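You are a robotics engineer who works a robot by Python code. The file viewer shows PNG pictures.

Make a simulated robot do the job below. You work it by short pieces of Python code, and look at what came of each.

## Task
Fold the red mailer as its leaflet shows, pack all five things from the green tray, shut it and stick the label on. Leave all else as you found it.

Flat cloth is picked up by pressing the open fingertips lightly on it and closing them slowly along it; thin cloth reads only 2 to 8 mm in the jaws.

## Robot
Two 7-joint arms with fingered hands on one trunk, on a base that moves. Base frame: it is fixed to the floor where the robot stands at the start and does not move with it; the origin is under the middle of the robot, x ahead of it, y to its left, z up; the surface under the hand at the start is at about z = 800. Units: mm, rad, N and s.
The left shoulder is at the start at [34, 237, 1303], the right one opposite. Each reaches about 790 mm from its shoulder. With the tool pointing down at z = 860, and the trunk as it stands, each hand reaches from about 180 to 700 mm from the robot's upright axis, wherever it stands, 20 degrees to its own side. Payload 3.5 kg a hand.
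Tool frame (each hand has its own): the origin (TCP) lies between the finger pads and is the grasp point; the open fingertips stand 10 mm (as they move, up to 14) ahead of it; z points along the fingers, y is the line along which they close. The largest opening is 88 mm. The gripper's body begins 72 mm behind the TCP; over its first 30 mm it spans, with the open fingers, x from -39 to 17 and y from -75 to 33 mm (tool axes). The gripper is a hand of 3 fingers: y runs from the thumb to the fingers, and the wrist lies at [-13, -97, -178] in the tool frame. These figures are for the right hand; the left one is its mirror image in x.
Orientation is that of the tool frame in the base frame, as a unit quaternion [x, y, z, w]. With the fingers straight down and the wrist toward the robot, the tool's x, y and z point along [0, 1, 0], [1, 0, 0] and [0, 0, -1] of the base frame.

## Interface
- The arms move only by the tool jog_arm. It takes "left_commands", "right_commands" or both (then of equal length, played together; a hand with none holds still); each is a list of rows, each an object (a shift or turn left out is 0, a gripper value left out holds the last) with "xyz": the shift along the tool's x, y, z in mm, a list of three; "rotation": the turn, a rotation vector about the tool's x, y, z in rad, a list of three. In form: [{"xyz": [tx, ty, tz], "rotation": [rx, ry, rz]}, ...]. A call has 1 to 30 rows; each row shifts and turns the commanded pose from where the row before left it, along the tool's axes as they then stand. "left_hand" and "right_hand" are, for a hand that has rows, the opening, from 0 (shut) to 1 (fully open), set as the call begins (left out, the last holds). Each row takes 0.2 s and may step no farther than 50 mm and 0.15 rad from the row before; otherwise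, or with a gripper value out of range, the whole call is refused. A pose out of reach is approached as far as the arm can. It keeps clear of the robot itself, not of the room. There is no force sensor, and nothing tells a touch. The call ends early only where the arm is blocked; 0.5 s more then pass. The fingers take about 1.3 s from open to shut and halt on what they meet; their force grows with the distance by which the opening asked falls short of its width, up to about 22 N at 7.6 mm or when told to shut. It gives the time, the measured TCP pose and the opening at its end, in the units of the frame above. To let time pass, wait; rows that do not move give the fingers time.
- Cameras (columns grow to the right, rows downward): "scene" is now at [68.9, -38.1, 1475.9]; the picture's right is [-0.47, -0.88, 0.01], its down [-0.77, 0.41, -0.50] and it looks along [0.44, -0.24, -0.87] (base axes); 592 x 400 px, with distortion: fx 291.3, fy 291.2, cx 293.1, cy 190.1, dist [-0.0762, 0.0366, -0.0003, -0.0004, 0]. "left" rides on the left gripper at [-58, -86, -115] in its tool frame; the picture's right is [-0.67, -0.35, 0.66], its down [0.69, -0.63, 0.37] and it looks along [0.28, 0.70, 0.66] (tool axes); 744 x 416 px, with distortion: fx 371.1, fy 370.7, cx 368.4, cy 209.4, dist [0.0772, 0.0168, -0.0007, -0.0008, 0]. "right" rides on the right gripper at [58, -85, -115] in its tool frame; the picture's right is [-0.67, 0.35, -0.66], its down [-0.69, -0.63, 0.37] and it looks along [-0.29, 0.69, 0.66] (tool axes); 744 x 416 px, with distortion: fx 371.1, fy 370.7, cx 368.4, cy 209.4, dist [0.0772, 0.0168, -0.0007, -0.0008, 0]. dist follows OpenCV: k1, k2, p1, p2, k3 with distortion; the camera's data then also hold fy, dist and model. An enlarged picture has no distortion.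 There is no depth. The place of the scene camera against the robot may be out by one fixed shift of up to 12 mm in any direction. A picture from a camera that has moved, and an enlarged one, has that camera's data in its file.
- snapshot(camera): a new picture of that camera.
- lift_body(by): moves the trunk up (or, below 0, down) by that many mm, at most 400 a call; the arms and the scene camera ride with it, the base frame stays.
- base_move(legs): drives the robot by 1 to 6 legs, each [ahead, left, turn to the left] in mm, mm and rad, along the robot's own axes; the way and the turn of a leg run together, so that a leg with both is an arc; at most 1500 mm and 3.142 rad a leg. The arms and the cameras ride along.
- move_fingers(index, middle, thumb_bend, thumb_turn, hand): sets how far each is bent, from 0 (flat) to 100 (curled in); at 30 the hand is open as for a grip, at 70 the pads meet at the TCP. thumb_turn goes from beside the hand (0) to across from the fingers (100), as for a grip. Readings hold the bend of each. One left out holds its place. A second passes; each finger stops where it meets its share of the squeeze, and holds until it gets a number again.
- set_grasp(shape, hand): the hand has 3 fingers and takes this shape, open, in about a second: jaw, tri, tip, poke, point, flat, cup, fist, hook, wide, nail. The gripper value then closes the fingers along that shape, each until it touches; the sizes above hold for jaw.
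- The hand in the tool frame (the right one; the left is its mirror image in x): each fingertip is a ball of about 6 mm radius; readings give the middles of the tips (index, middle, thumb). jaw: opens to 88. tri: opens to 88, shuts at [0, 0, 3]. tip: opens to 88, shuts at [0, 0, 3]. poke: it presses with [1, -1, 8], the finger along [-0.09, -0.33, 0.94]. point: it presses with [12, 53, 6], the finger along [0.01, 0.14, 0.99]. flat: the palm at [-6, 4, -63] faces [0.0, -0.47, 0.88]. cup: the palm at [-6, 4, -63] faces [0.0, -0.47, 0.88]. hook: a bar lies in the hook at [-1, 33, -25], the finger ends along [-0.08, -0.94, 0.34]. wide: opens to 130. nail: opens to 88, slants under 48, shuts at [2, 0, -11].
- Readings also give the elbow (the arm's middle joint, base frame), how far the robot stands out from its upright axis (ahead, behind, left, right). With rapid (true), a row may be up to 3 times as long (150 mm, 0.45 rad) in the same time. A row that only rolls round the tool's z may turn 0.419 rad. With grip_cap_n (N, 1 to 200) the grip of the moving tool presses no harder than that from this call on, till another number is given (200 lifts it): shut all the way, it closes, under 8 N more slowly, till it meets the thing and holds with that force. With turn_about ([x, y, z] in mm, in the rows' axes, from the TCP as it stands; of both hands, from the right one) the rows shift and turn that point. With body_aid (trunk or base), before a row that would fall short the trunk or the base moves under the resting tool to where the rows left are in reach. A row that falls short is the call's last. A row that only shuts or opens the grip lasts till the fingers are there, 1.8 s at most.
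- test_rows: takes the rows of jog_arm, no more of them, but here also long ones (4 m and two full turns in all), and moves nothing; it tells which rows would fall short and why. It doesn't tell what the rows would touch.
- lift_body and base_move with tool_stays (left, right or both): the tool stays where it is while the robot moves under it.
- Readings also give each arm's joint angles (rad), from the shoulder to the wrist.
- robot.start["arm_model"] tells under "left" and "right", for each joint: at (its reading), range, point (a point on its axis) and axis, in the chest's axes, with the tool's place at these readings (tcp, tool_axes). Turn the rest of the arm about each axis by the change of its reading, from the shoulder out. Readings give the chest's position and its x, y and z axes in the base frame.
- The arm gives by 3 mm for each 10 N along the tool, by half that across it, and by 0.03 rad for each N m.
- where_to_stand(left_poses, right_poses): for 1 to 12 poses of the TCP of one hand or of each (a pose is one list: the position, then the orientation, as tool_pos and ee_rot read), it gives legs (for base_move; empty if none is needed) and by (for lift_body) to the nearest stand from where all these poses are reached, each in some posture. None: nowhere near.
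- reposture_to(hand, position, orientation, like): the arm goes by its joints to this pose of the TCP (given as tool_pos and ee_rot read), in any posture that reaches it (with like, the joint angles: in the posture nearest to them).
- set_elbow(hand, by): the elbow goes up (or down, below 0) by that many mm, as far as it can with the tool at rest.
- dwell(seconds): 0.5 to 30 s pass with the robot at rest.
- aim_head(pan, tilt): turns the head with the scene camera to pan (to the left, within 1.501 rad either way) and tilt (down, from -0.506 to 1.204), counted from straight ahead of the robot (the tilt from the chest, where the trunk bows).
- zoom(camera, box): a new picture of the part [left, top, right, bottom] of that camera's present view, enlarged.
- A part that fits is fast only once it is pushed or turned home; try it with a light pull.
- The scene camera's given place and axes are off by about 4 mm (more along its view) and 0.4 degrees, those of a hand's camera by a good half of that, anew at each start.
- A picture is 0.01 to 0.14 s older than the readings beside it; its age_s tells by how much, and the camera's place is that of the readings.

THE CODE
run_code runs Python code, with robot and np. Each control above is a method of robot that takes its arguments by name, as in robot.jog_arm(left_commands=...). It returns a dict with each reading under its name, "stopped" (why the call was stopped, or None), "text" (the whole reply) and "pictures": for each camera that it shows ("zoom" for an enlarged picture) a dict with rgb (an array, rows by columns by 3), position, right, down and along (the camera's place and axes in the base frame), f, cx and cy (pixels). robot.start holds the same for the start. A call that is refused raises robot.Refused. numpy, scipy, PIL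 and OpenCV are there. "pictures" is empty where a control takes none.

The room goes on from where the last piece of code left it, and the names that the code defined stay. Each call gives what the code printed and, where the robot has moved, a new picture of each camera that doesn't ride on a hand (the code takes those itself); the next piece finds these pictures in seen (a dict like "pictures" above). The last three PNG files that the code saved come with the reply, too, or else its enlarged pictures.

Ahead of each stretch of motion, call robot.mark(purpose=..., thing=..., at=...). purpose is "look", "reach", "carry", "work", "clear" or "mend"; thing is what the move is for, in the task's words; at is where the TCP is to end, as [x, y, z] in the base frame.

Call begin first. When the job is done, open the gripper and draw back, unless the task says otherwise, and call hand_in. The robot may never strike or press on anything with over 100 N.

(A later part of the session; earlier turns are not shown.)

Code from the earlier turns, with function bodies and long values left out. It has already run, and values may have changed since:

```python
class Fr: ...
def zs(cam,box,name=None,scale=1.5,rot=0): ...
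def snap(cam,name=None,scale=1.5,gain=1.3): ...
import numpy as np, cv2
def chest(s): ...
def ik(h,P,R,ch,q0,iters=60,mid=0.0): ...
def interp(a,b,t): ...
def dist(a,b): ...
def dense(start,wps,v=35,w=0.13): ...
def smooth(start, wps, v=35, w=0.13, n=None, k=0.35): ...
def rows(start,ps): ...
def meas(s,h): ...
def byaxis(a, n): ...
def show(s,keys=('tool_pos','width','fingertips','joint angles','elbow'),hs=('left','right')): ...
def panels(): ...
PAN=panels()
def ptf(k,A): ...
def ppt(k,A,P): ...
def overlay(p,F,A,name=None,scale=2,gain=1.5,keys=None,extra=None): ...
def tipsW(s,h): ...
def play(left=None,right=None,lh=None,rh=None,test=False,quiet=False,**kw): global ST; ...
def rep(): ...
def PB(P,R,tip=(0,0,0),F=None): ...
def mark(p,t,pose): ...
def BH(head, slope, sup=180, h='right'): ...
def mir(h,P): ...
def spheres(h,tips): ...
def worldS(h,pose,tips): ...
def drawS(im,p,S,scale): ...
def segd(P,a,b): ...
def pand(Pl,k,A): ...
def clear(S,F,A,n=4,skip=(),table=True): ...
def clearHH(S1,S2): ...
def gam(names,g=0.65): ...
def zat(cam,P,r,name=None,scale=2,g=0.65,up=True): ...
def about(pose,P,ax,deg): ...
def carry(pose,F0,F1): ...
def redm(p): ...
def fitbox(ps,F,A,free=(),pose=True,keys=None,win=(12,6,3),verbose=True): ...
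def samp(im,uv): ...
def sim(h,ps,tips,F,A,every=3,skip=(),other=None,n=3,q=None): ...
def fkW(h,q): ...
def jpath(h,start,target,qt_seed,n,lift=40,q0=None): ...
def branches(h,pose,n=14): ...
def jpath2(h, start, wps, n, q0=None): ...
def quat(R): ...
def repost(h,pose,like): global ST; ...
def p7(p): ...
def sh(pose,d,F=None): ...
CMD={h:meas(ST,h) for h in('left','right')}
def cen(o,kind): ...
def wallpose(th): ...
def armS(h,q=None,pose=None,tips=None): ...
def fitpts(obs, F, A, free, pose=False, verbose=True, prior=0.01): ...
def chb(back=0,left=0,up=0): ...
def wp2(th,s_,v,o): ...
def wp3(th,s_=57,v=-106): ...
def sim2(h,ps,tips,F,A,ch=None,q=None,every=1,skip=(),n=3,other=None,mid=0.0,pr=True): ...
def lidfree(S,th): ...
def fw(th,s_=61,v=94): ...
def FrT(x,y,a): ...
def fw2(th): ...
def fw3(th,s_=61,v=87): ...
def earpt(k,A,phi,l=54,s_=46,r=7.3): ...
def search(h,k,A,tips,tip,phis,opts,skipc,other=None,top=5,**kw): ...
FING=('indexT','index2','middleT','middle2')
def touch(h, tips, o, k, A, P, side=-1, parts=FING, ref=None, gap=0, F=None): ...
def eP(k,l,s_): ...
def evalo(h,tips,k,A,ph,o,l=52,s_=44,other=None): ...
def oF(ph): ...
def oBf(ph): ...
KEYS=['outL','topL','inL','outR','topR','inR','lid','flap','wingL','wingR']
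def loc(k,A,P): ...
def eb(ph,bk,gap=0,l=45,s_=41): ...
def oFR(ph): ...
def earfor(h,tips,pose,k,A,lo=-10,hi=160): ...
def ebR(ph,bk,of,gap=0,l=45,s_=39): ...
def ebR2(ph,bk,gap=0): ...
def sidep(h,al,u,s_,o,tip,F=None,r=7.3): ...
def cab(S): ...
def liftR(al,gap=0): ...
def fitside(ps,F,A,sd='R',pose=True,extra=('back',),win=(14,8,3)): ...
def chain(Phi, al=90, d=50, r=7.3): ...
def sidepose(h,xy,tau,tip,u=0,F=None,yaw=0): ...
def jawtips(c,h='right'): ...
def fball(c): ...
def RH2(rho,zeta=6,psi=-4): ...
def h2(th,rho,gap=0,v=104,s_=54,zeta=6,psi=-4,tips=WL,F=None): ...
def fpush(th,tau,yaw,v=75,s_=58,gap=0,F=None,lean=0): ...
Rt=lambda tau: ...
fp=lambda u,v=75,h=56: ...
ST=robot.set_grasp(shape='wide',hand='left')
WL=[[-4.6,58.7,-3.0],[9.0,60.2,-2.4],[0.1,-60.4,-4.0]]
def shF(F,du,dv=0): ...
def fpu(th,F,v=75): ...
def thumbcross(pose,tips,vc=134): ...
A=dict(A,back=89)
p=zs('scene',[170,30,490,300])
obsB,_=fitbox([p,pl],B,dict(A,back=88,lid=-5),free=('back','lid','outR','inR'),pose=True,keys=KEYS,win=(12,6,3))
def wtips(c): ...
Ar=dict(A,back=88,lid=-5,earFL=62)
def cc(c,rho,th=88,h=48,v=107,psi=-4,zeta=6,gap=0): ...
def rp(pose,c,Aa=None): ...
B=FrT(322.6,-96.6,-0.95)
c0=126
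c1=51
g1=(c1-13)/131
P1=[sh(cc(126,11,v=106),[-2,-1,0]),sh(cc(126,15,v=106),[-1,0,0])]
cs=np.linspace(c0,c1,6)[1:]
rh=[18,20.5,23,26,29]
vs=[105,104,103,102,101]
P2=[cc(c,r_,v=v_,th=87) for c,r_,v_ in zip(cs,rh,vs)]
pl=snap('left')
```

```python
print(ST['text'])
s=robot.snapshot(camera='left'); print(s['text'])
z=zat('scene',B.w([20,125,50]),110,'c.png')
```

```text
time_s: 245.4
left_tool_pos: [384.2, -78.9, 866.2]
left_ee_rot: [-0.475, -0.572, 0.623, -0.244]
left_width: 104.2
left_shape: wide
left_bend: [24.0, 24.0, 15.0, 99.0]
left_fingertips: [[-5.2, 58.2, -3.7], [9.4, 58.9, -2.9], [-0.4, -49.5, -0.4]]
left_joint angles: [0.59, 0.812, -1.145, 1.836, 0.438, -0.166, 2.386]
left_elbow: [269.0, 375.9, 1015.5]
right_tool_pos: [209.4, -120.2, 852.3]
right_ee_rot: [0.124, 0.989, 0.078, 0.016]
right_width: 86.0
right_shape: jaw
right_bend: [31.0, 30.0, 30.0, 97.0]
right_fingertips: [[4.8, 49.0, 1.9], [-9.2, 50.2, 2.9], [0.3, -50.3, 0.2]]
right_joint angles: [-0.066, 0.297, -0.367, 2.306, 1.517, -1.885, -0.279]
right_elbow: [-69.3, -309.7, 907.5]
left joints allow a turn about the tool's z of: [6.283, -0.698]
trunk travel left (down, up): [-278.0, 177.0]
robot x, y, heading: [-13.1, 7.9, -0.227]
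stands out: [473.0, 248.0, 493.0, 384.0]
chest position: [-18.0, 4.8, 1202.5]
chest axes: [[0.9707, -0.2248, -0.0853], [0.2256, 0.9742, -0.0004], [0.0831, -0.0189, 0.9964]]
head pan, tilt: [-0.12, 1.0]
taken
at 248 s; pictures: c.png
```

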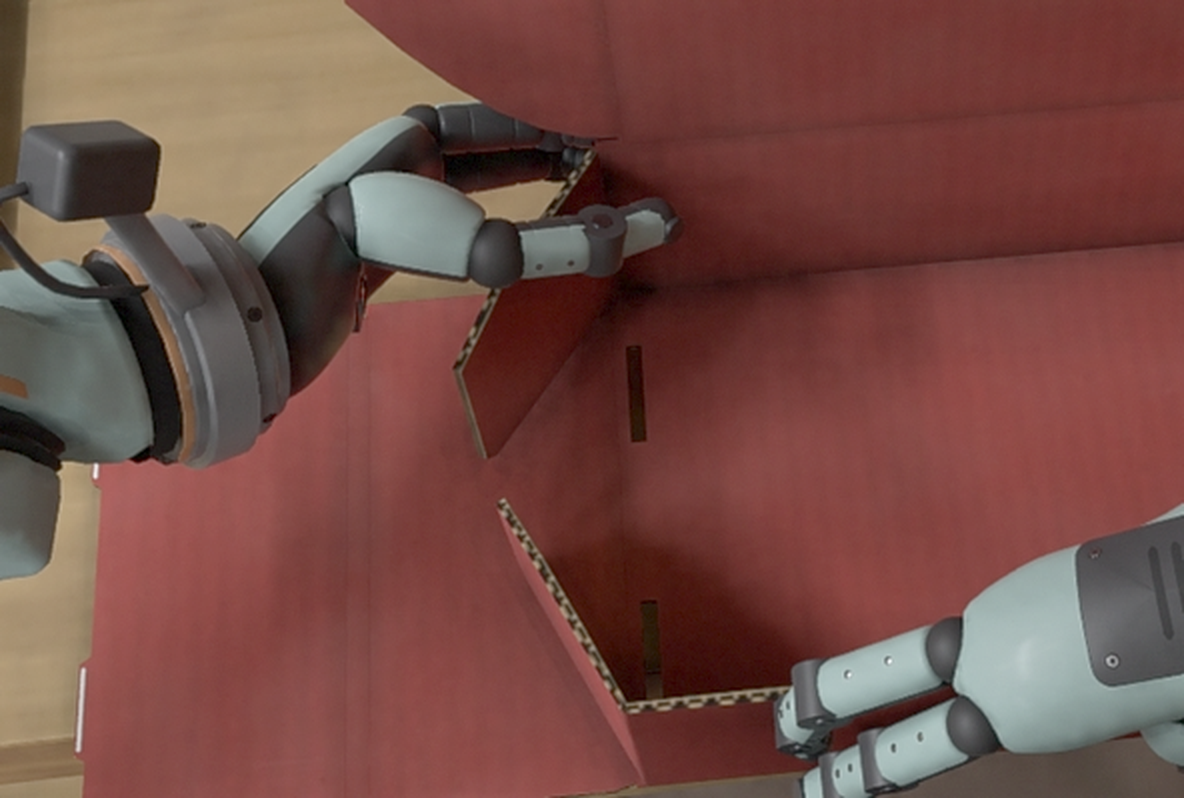

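```python
def tipsnow(h):
    s=robot.test_rows(**{h+'_commands':[{'xyz':[0,0,0]}]}); t=s['text']; import re,ast
    m=re.search(r'now bent \(base frame\): (\[\[.*?\]\])',t); return np.array(ast.literal_eval(m.group(1)))
T=tipsnow('left'); print(B.l(T).round(0), ((T-CMD['left'][0])@CMD['left'][1]).round(0))
p=zs('scene',[170,30,490,300]); pl=snap('left','c.png')
B1,A1=fitbox([p,pl],B,dict(A,back=80,lid=-2,earBL=60,earFL=62),free=('back','lid','outR','inR'),pose=True,keys=KEYS,win=(16,8,3))
z=zat('scene',B.w([20,125,50]),110)
overlay(z,B1,A1,'a.png',scale=1.6,keys=['earFL','earBL','front','back','base','outL']); overlay(pl,B1,A1,'b.png',scale=1.5)
```

```text
[[ 97. 101.  59.]
 [ 86. 103.  49.]
 [ 61. 105.  75.]] [[ -5.  29.   4.]
 [  9.  24.   4.]
 [ -1. -10.   1.]]
fit n 238 med 0.56 TB [324.3 -96.4] ang -0.97 {'back': np.float64(81.5), 'lid': np.float64(1.5), 'outR': np.float64(40.1), 'inR': np.float64(1.1)}
at 248 s; pictures: scene, c.png, a.png, b.png
```

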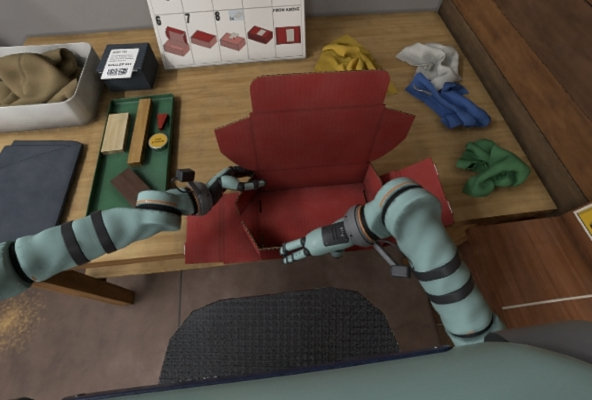

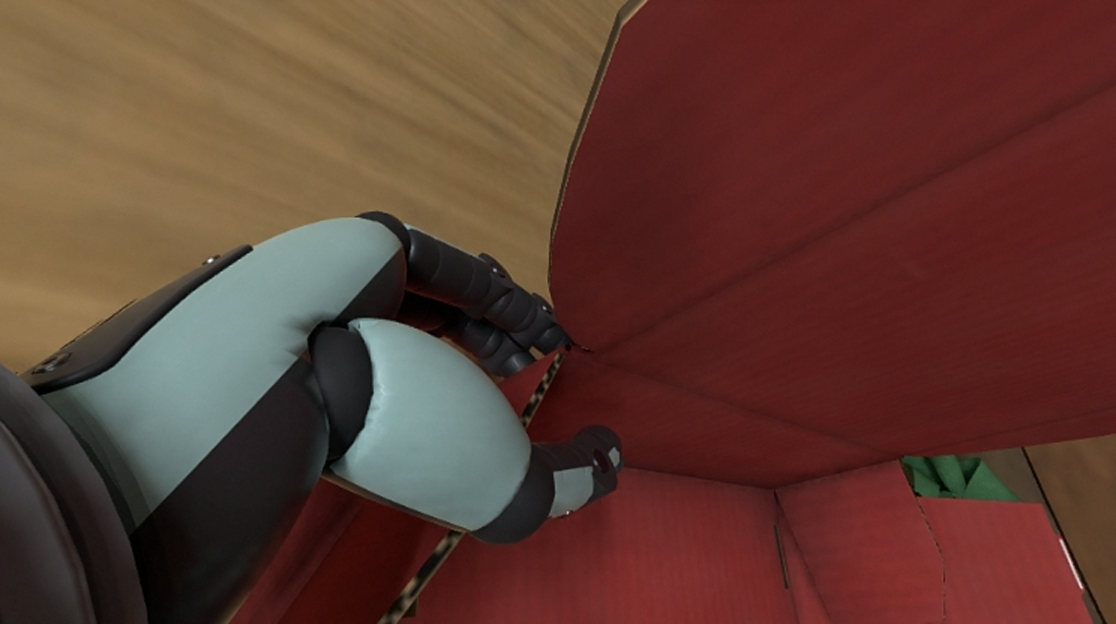

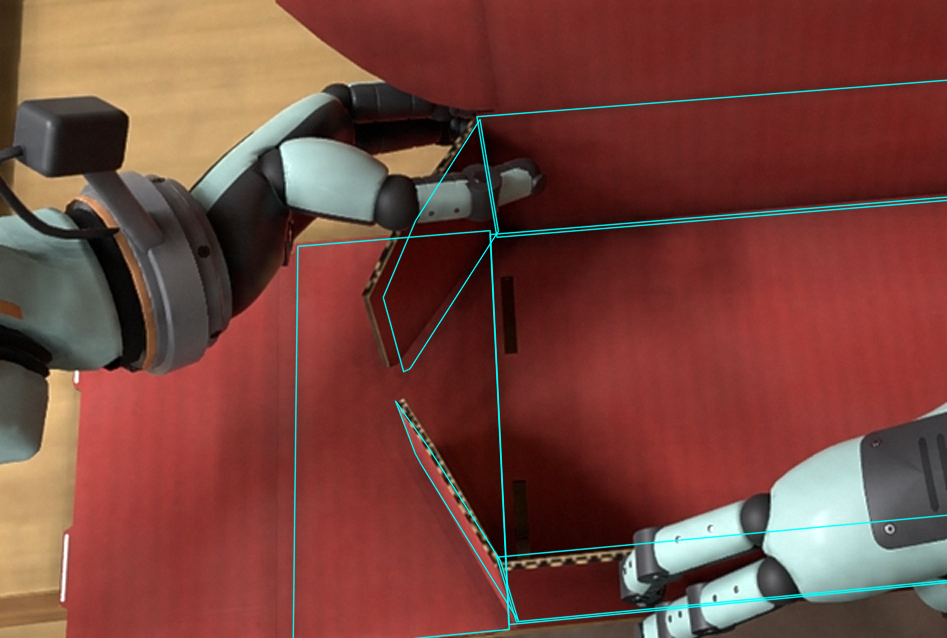

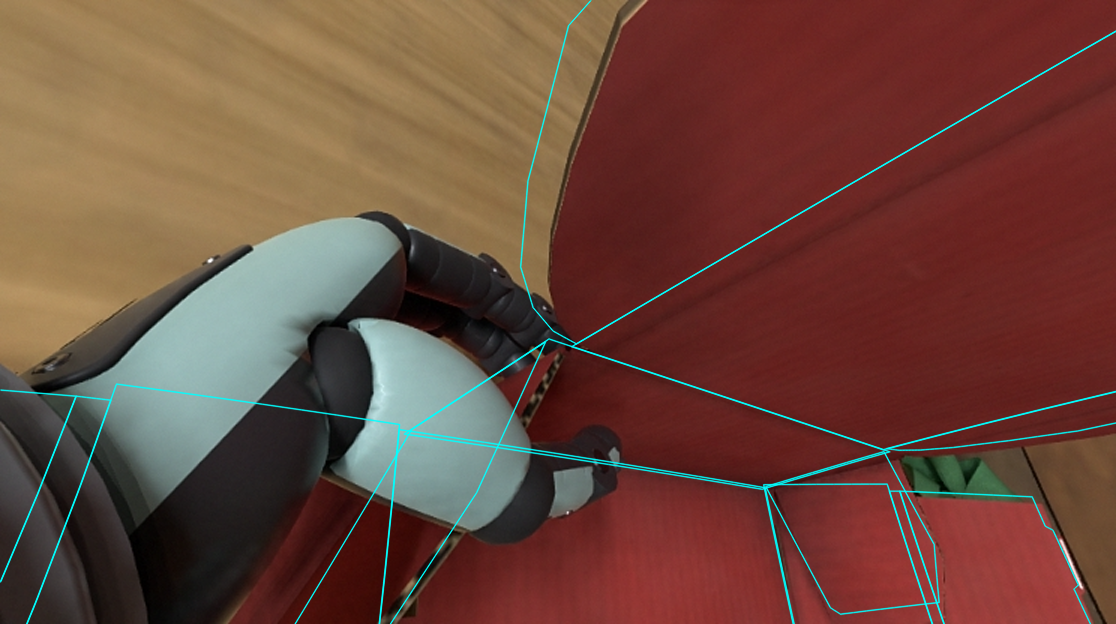

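```python
ST=robot.dwell(seconds=0.5); rep()
z=zat('scene',B.w([20,125,50]),110,'c.png'); pl=snap('left','b.png')
```

```text
left B [ 68.9 105.6  69.8] err [-0.6 -0.4  0.7] rot [ 0.1 -0.2 -0.2] w 35.7 bend [45.0, 52.0, 60.0, 100.0]
    tips [[101.1, 101.4, 58.2], [86.9, 103.0, 49.3], [55.3, 103.7, 76.7]] tool [[-5.7, 33.9, 3.1], [9.0, 25.7, 3.5], [0.2, -15.2, 2.2]] 
    q [0.59, 0.812, -1.145, 1.836, 0.438, -0.166, 2.386] elb [178. 427. 218.]
right B [-92.   24.9  54.4] err [0.6 1.1 7.4] rot [ 1.2 -0.6 -0.1] w 85.7 bend [31.0, 30.0, 30.0, 97.0]
    tips [[-96.8, 73.6, 60.3], [-82.2, 74.9, 59.6], [-92.4, -24.7, 46.2]] tool [[4.8, 49.0, 1.9], [-9.7, 50.1, 3.0], [0.3, -50.3, 0.2]] 
    q [-0.066, 0.298, -0.367, 2.306, 1.518, -1.885, -0.283] elb [   2. -317.  110.]
at 248 s; pictures: scene, c.png, b.png
```

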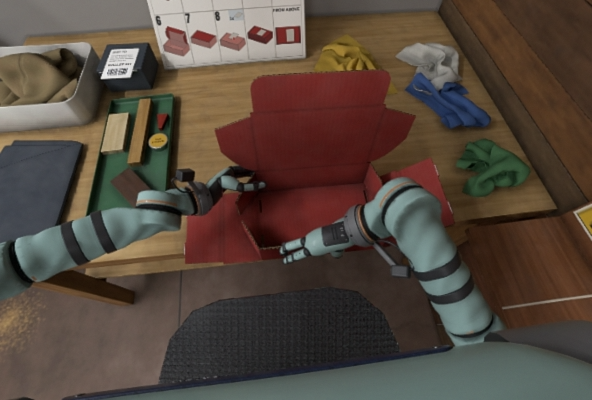

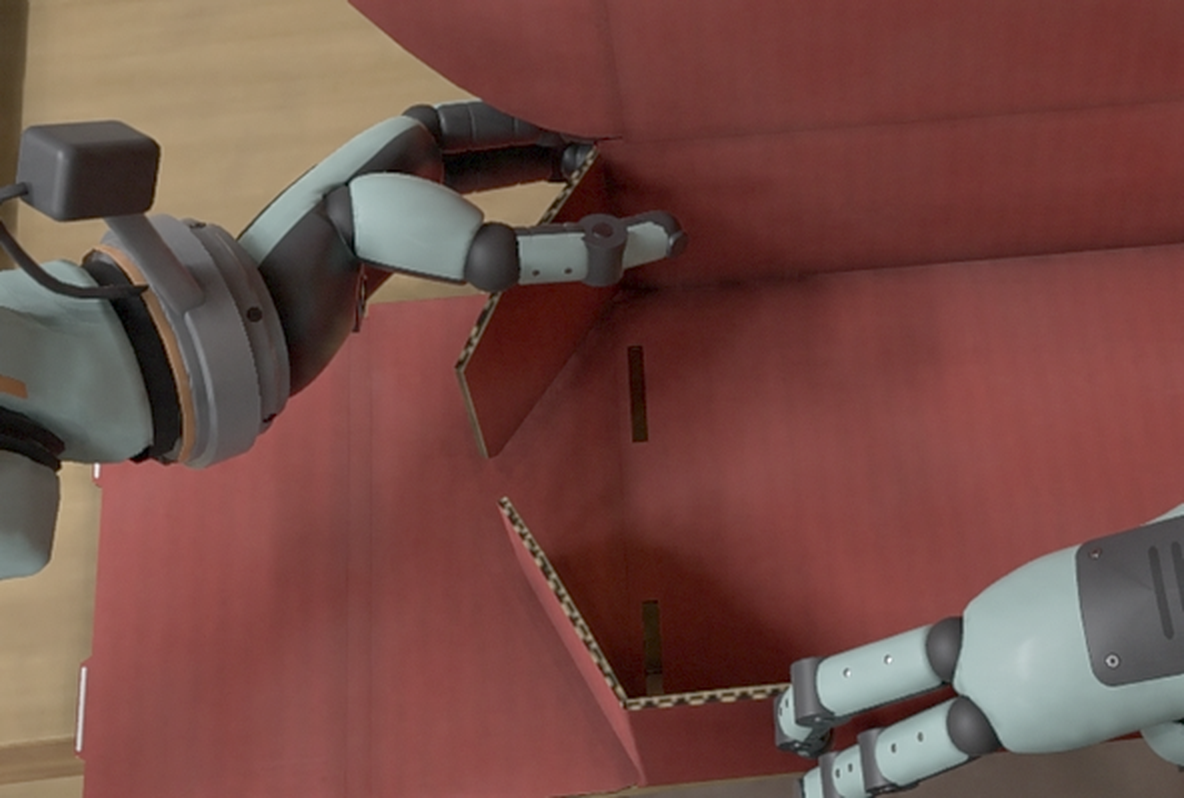

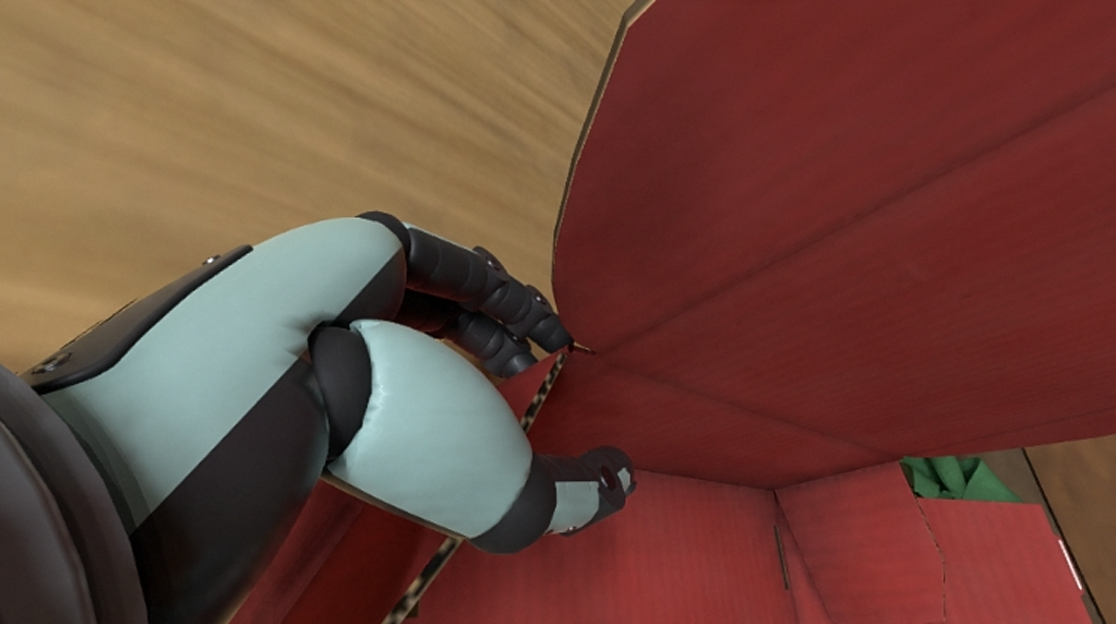

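```python
B=FrT(323.5,-96.4,-0.97)
l0=CMD['left']; Pm=l0[0]+l0[1]@np.array([9,25.7,3.5])
def pz(deg,d): return sh(about(l0,Pm,B.R@np.array([0,1.,0]),deg),d)
TT=np.array(ST['left_fingertips'])
LP=[pz(-3,[-0.5,0,-2]),pz(-6,[-1,0,-4]),pz(-8,[-1,0,-6])]
for p_ in LP: print(B.l(p_[0]+TT@p_[1].T).round(1).tolist())
mark('work','back-left ear of the red mailer',LP[-1])
play(LP,None)
z=zat('scene',B.w([20,125,50]),110,'c.png'); pl=snap('left','b.png')
```

```text
[[99.7, 101.7, 56.1], [86.0, 103.3, 46.5], [53.1, 103.9, 72.3]]
[[98.7, 101.7, 54.8], [85.5, 103.3, 44.5], [51.3, 103.9, 68.6]]
[[98.4, 101.7, 53.3], [85.5, 103.3, 42.5], [50.4, 103.9, 65.4]]
left B [ 63.7 107.   61. ] err [-1.1  1.1  0.6] rot [ 0.   0.2 -0.4] w 38.7 bend [53.0, 53.0, 52.0, 99.0]
    tips [[88.6, 102.5, 56.6], [83.0, 104.6, 43.0], [39.6, 105.2, 71.2]] tool [[-5.3, 24.9, 3.4], [9.5, 24.5, 3.2], [-1.1, -26.2, 2.1]] 
    q [0.483, 0.759, -1.065, 1.799, 0.304, -0.093, 2.272] elb [154. 416. 192.]
right B [-93.1  24.9  54.4] err [0.4 1.3 7.4] rot [ 1.2 -0.6 -0.1] w 86.4 bend [31.0, 30.0, 30.0, 97.0]
    tips [[-97.8, 73.6, 60.3], [-83.8, 74.5, 58.3], [-93.4, -24.8, 46.2]] tool [[4.8, 49.0, 1.9], [-9.2, 49.6, 4.2], [0.3, -50.3, 0.2]] 
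    q [-0.065, 0.297, -0.365, 2.304, 1.518, -1.885, -0.281] elb [   2. -317.  110.]
at 250 s; pictures: scene, c.png, b.png
```

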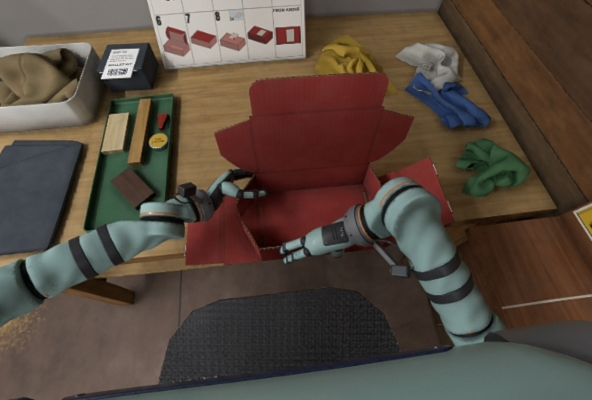

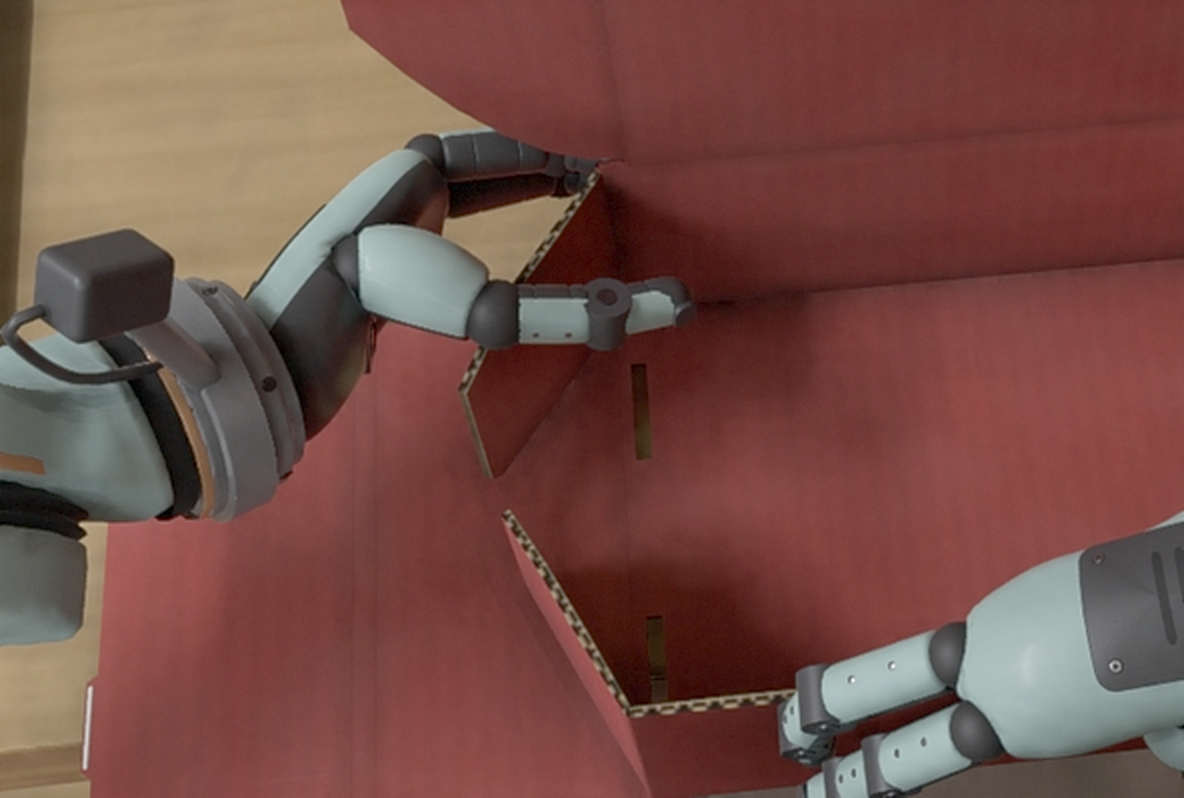

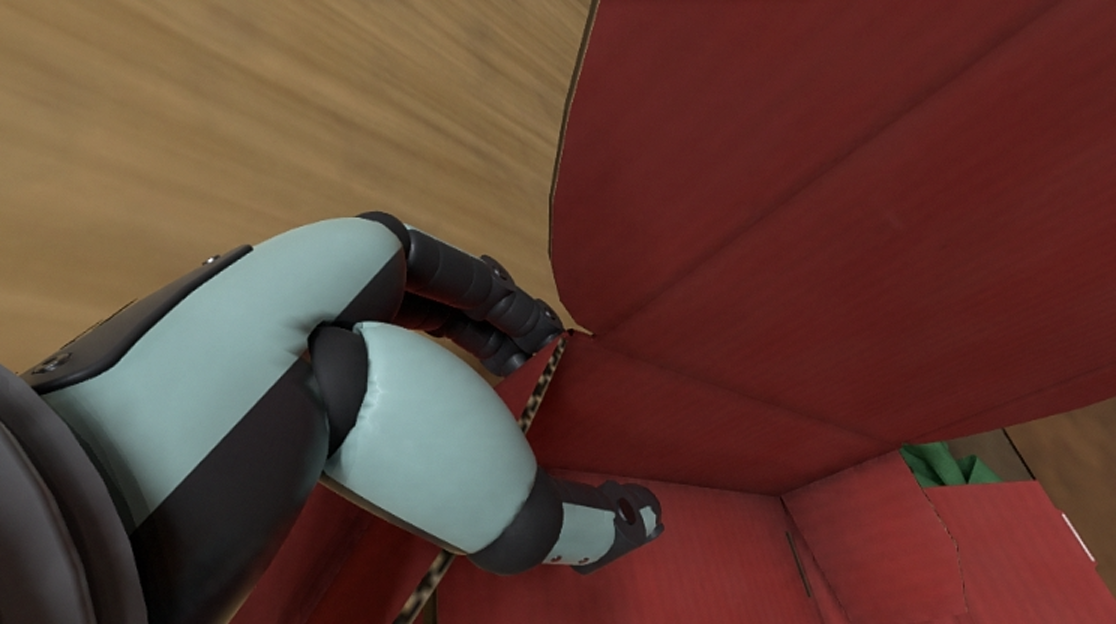

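```python
sz=800/z['rgb'].shape[0]; print(z['rgb'].shape,sz)
def px(a,b,s): return ((a+0.5)/s-0.5,(b+0.5)/s-0.5)
s2=1184/z['rgb'].shape[1]
obs=[(z,'back',[76.7+73,112],*px(624,160,s2)),(z,'front',[-76.7-73,120.6],*px(630,712,s2)),
 (z,'base',([25,116.4],[55,116.4]),*px(639,366,s2)),(z,'base',([25,116.4],[55,116.4]),*px(644,458,s2)),(z,'base',([76.7,100],[76.7,-100]),*px(800,290,s2)),(z,'base',([76.7,100],[76.7,-100]),*px(1150,263,s2)),
 (z,'earBL',[76.7+68,120.6+46],*px(462,391,s2)),(z,'earBL',[76.7+55,120.6+72],*px(490,476,s2)),(z,'earFL',[-76.7-55,120.6+72],*px(507,512,s2)),
 (pl,'back',[76.7+73,112],*px(595,335,1.5)),(pl,'back',[76.7+73,-120.6],*px(902,446,1.5)),(pl,'base',[76.7,-120.6],*px(782,495,1.5))]
B1,A1=fitpts(obs,B,dict(A,back=88,earBL=56,earFL=62),['back','front','earBL','earFL'],pose=True)
p=zs('scene',[170,30,490,300])
B2,A2=fitbox([p,pl],B1,dict(A1,lid=-3,outR=41),free=('lid','outR','inR'),pose=True,keys=KEYS,win=(12,6,3))
overlay(p,B1,A2,'a.png',scale=2); overlay(pl,B1,A2,'b.png',scale=1.5)
```

```text
(399, 592, 3) 2.0050125313283207
res [ -1.9  10.9  -1.5  -0.3   3.    2.2  -3.1   0.2  14.5 -12.2  -3.   -8.1   1.    1.9  -3.2   8.9  -1.6   4.6  -9.1  -2.5] TB [321. -94.] ang 0.62 {'back': 89.9, 'front': 95.3, 'earBL': 60.7, 'earFL': 66.8}
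fit n 225 med 0.97 TB [324.3 -97. ] ang -0.07 {'lid': np.float64(-8.3), 'outR': np.float64(34.1), 'inR': np.float64(12.4)}
at 250 s; pictures: a.png, b.png
```

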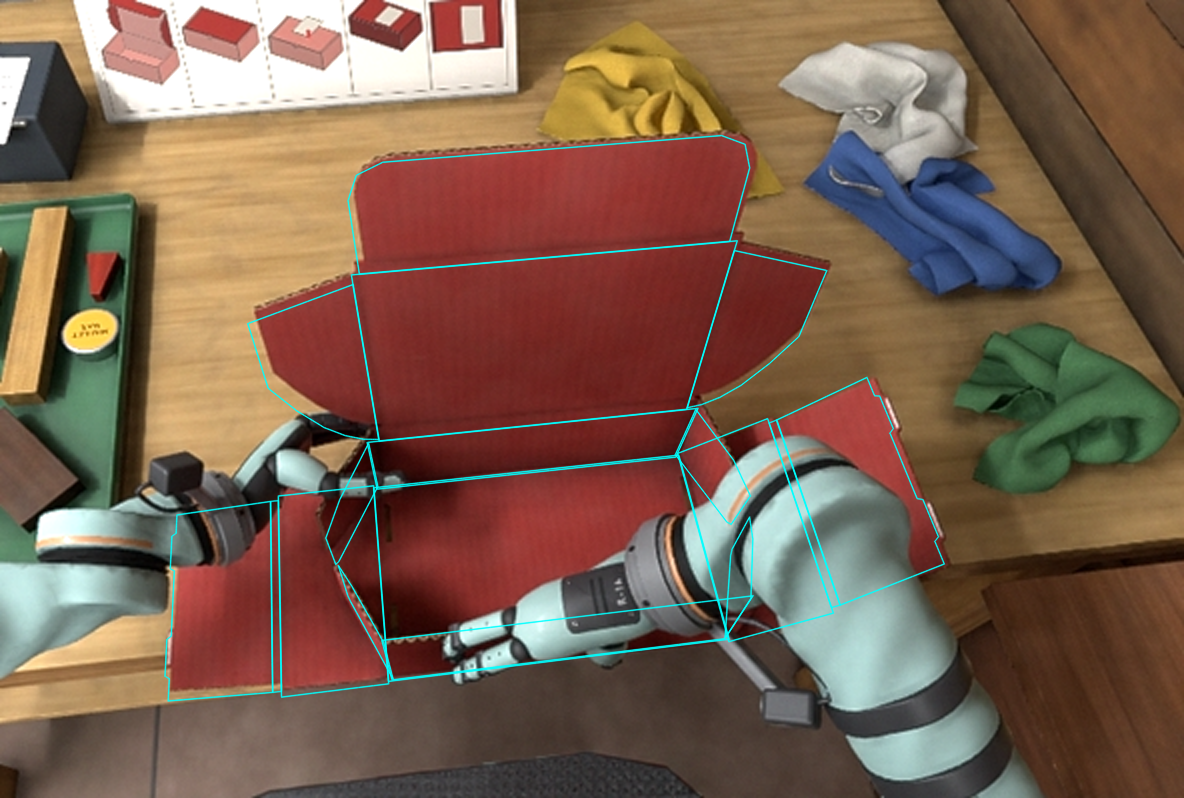

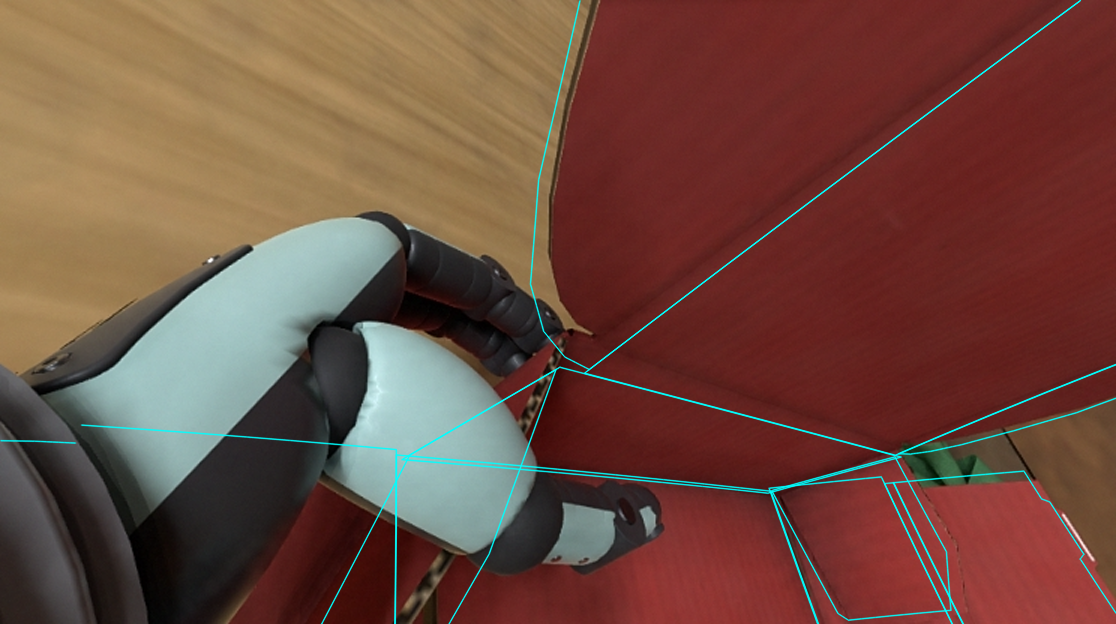

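```python
print(PAN['earBL'],PAN['back'])
obs=[(z,'back',[76.7+73,112],*px(624,160,s2)),(z,'front',[-76.7-73,120.6],*px(630,712,s2)),
 (z,'base',([25,116.4],[55,116.4]),*px(639,366,s2)),(z,'base',([25,116.4],[55,116.4]),*px(644,458,s2)),(z,'base',([76.7,100],[76.7,-100]),*px(800,290,s2)),(z,'base',([76.7,100],[76.7,-100]),*px(1150,263,s2)),
 (z,'earBL',[76.7+55,120.6+72],*px(462,391,s2)),(z,'earBL',[76.7+2,120.6+72],*px(490,476,s2)),(z,'earFL',[-76.7-55,120.6+72],*px(507,512,s2)),
 (pl,'back',[76.7+73,112],*px(595,335,1.5)),(pl,'back',[76.7+73,-120.6],*px(902,446,1.5)),(pl,'base',[76.7,-120.6],*px(782,495,1.5))]
B1,A1=fitpts(obs,B,dict(A,back=88,earBL=56,earFL=62),['back','front','earBL','earFL'],pose=True)
B2,A2=fitbox([p,pl],B1,dict(A1,lid=-3,outR=41,topR=0,inR=0),free=('lid','outR','inR'),pose=False,keys=KEYS,win=(12,6,3))
overlay(z,B1,A2,'a.png',scale=2); overlay(pl,B1,A2,'b.png',scale=1.5)
```

```text
[[ 79.897 120.6     0.   ]
 [ 79.897 188.94    0.   ]
 [ 83.415 192.658   0.   ]
 [132.157 192.658   0.   ]
 [144.72  167.332   0.   ]
 [147.735 120.6     0.   ]] [[  76.681 -120.6      0.   ]
 [ 149.946 -120.6      0.   ]
 [ 149.946  120.6      0.   ]
 [  76.681  120.6      0.   ]]
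res [ 2.7  0.9 -1.1  0.2 -1.5 -1.4 -0.3 -0.2 -0.  -1.   0.2  0.7 -0.3 -0.6 -1.9  0.3 -2.   1.3 -5.6  0.9] TB [322.  -96.7] ang -1.23 {'back': 84.6, 'front': 90.9, 'earBL': 54.4, 'earFL': 64.2}
fit n 227 med 1.36 TB [322.  -96.7] ang -1.23 {'lid': np.float64(-1.5), 'outR': np.float64(44.8), 'inR': np.float64(-6.0)}
at 250 s; pictures: a.png, b.png
```

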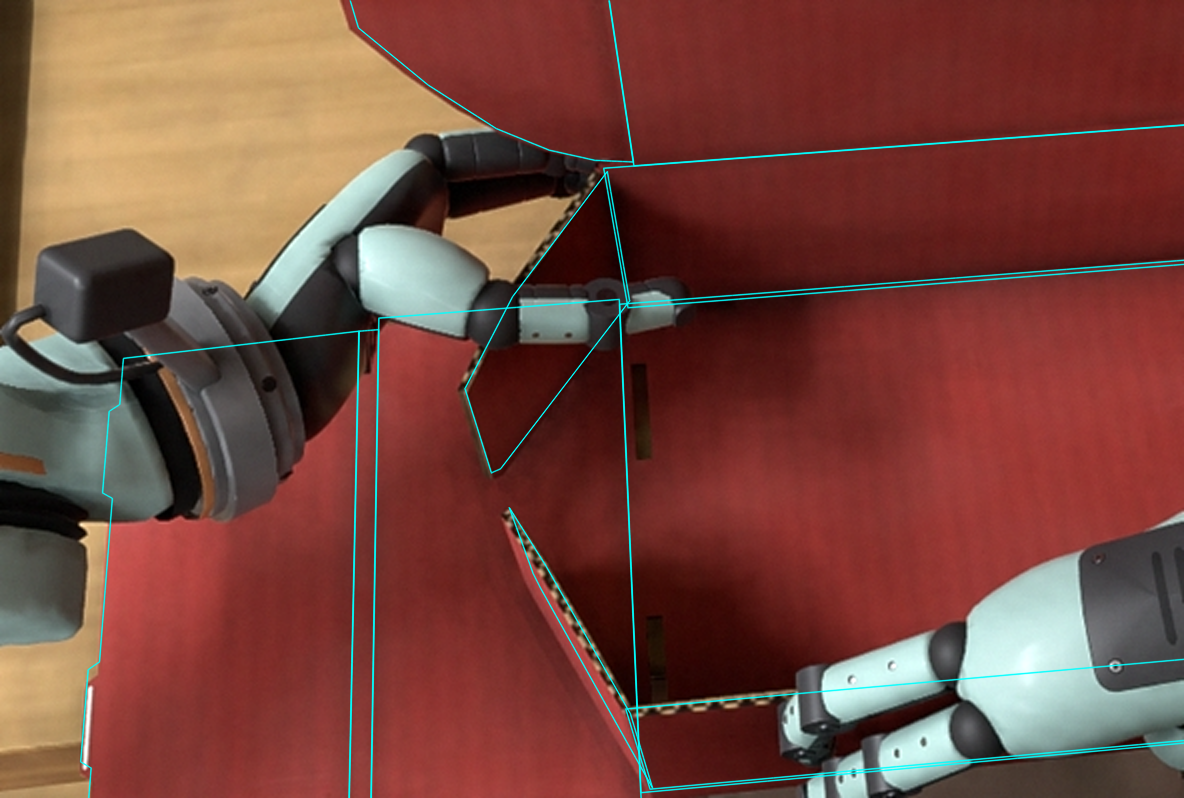

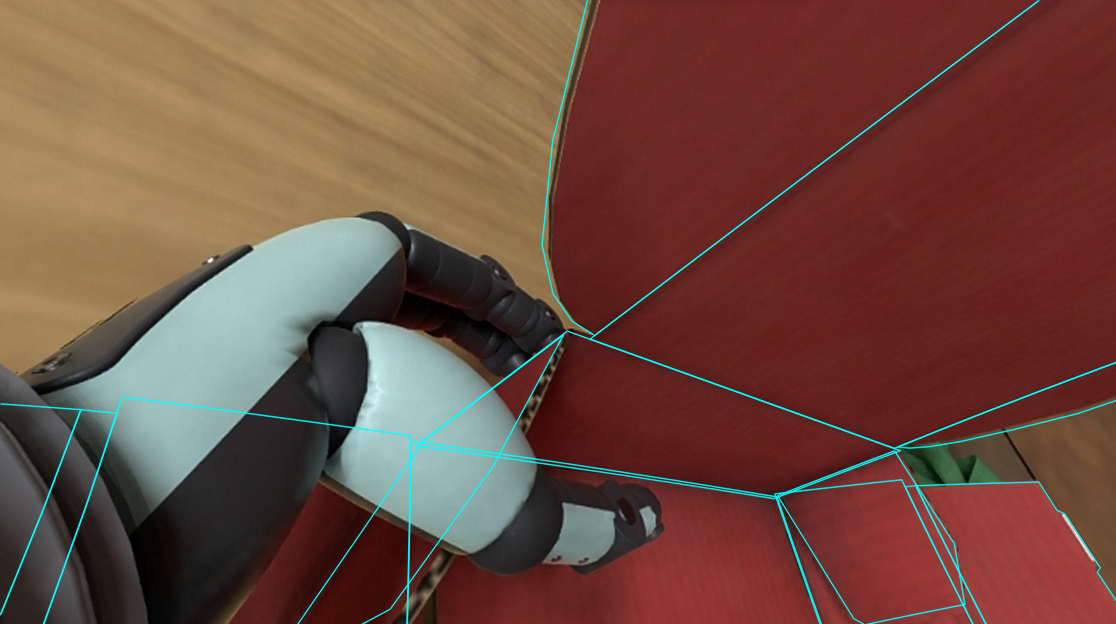

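```python
B=B1; A=dict(A2,topR=0,inR=0,outR=42); Ar=dict(A)
l0=CMD['left']; Pm=l0[0]+l0[1]@np.array([9.5,24.5,3.2])
LP=[pz(4,[0,0,0]),pz(7,[-0.5,0,0.5]),pz(8,[-1.5,0,1]),pz(8,[-2,0,1]),pz(8,[-2,0,1])]
play(LP,None,lh=0.215)
z=zat('scene',B.w([20,125,50]),110,'c.png'); pl=snap('left','b.png'); print(B.l(tipsnow('left')).round(0))
```

```text
left B [ 66.5 106.   62.9] err [-0.  -0.4 -1. ] rot [-0.  -0.3  0.2] w 24.7 bend [61.0, 56.0, 59.0, 100.0]
    tips [[83.2, 102.8, 59.0], [80.7, 102.5, 44.7], [53.0, 103.9, 71.6]] tool [[-4.9, 16.6, 2.6], [8.7, 21.2, 4.5], [-1.5, -16.0, 2.0]] 
    q [0.565, 0.799, -1.131, 1.827, 0.431, -0.162, 2.365] elb [173. 424. 209.]
right B [-91.9  24.7  54.5] err [0.2 1.2 7.5] rot [ 1.3 -0.6 -0.1] w 86.4 bend [31.0, 30.0, 30.0, 97.0]
    tips [[-96.8, 73.4, 60.5], [-82.8, 74.4, 58.5], [-92.0, -24.9, 46.2]] tool [[4.8, 49.0, 1.9], [-9.2, 49.6, 4.2], [0.3, -50.3, 0.2]] 
    q [-0.066, 0.298, -0.367, 2.306, 1.52, -1.887, -0.283] elb [   2. -317.  110.]
[[ 82. 103.  60.]
 [ 80. 103.  46.]
 [ 51. 104.  73.]]
at 251 s; pictures: scene, c.png, b.png
```

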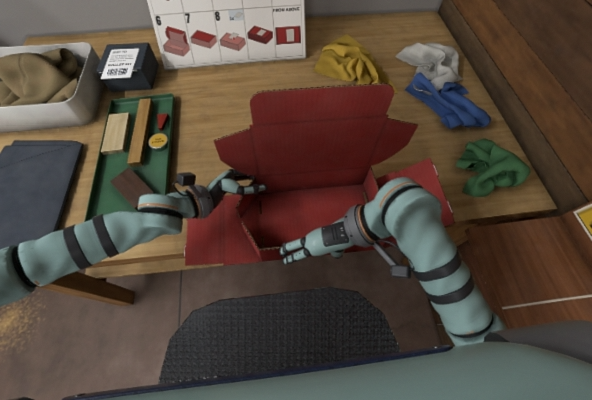

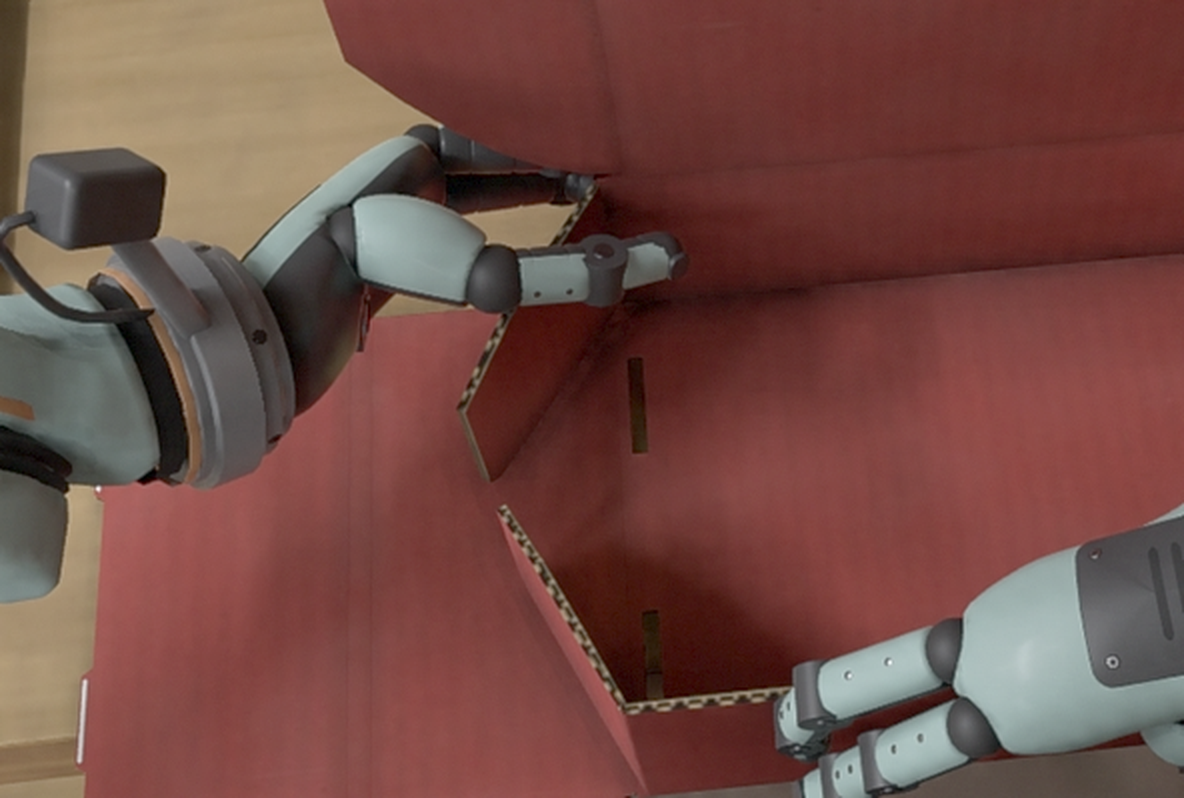

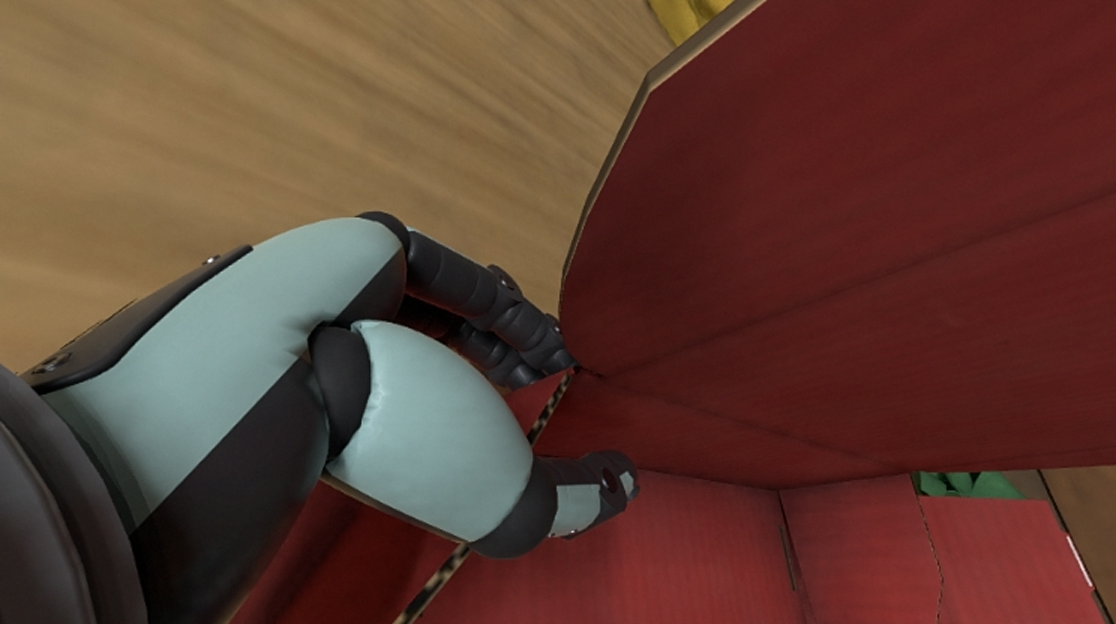

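```python
l0=CMD['left']; Pm=l0[0]+l0[1]@np.array([9,20,3.5])
LP=[pz(-3,[0,0,-2]),pz(-6,[0,0,-4.5]),pz(-7,[0,0,-7])]
play(LP,None)
z=zat('scene',B.w([20,125,50]),110,'c.png'); pl=snap('left','b.png')
```

```text
left B [ 63.1 105.4  58.7] err [-1.3 -1.1  3.5] rot [ 0.  -0.  -0.2] w 29.2 bend [57.0, 58.0, 56.0, 99.0]
    tips [[83.5, 100.4, 56.0], [78.4, 103.4, 43.0], [42.7, 102.7, 70.2]] tool [[-5.6, 20.0, 4.2], [8.6, 20.0, 2.9], [-3.4, -23.2, 2.5]] 
    q [0.483, 0.757, -1.068, 1.796, 0.321, -0.101, 2.271] elb [153. 417. 193.]
right B [-92.7  23.9  53.2] err [-0.6  0.4  6.2] rot [ 1.2 -0.6 -0.1] w 85.9 bend [31.0, 30.0, 30.0, 97.0]
    tips [[-97.7, 72.6, 59.1], [-84.8, 74.4, 58.3], [-92.8, -25.7, 45.0]] tool [[4.8, 49.0, 1.9], [-8.1, 50.6, 3.1], [0.3, -50.3, 0.2]] 
    q [-0.065, 0.297, -0.367, 2.302, 1.518, -1.885, -0.283] elb [   2. -317.  110.]
at 252 s; pictures: scene, c.png, b.png
```

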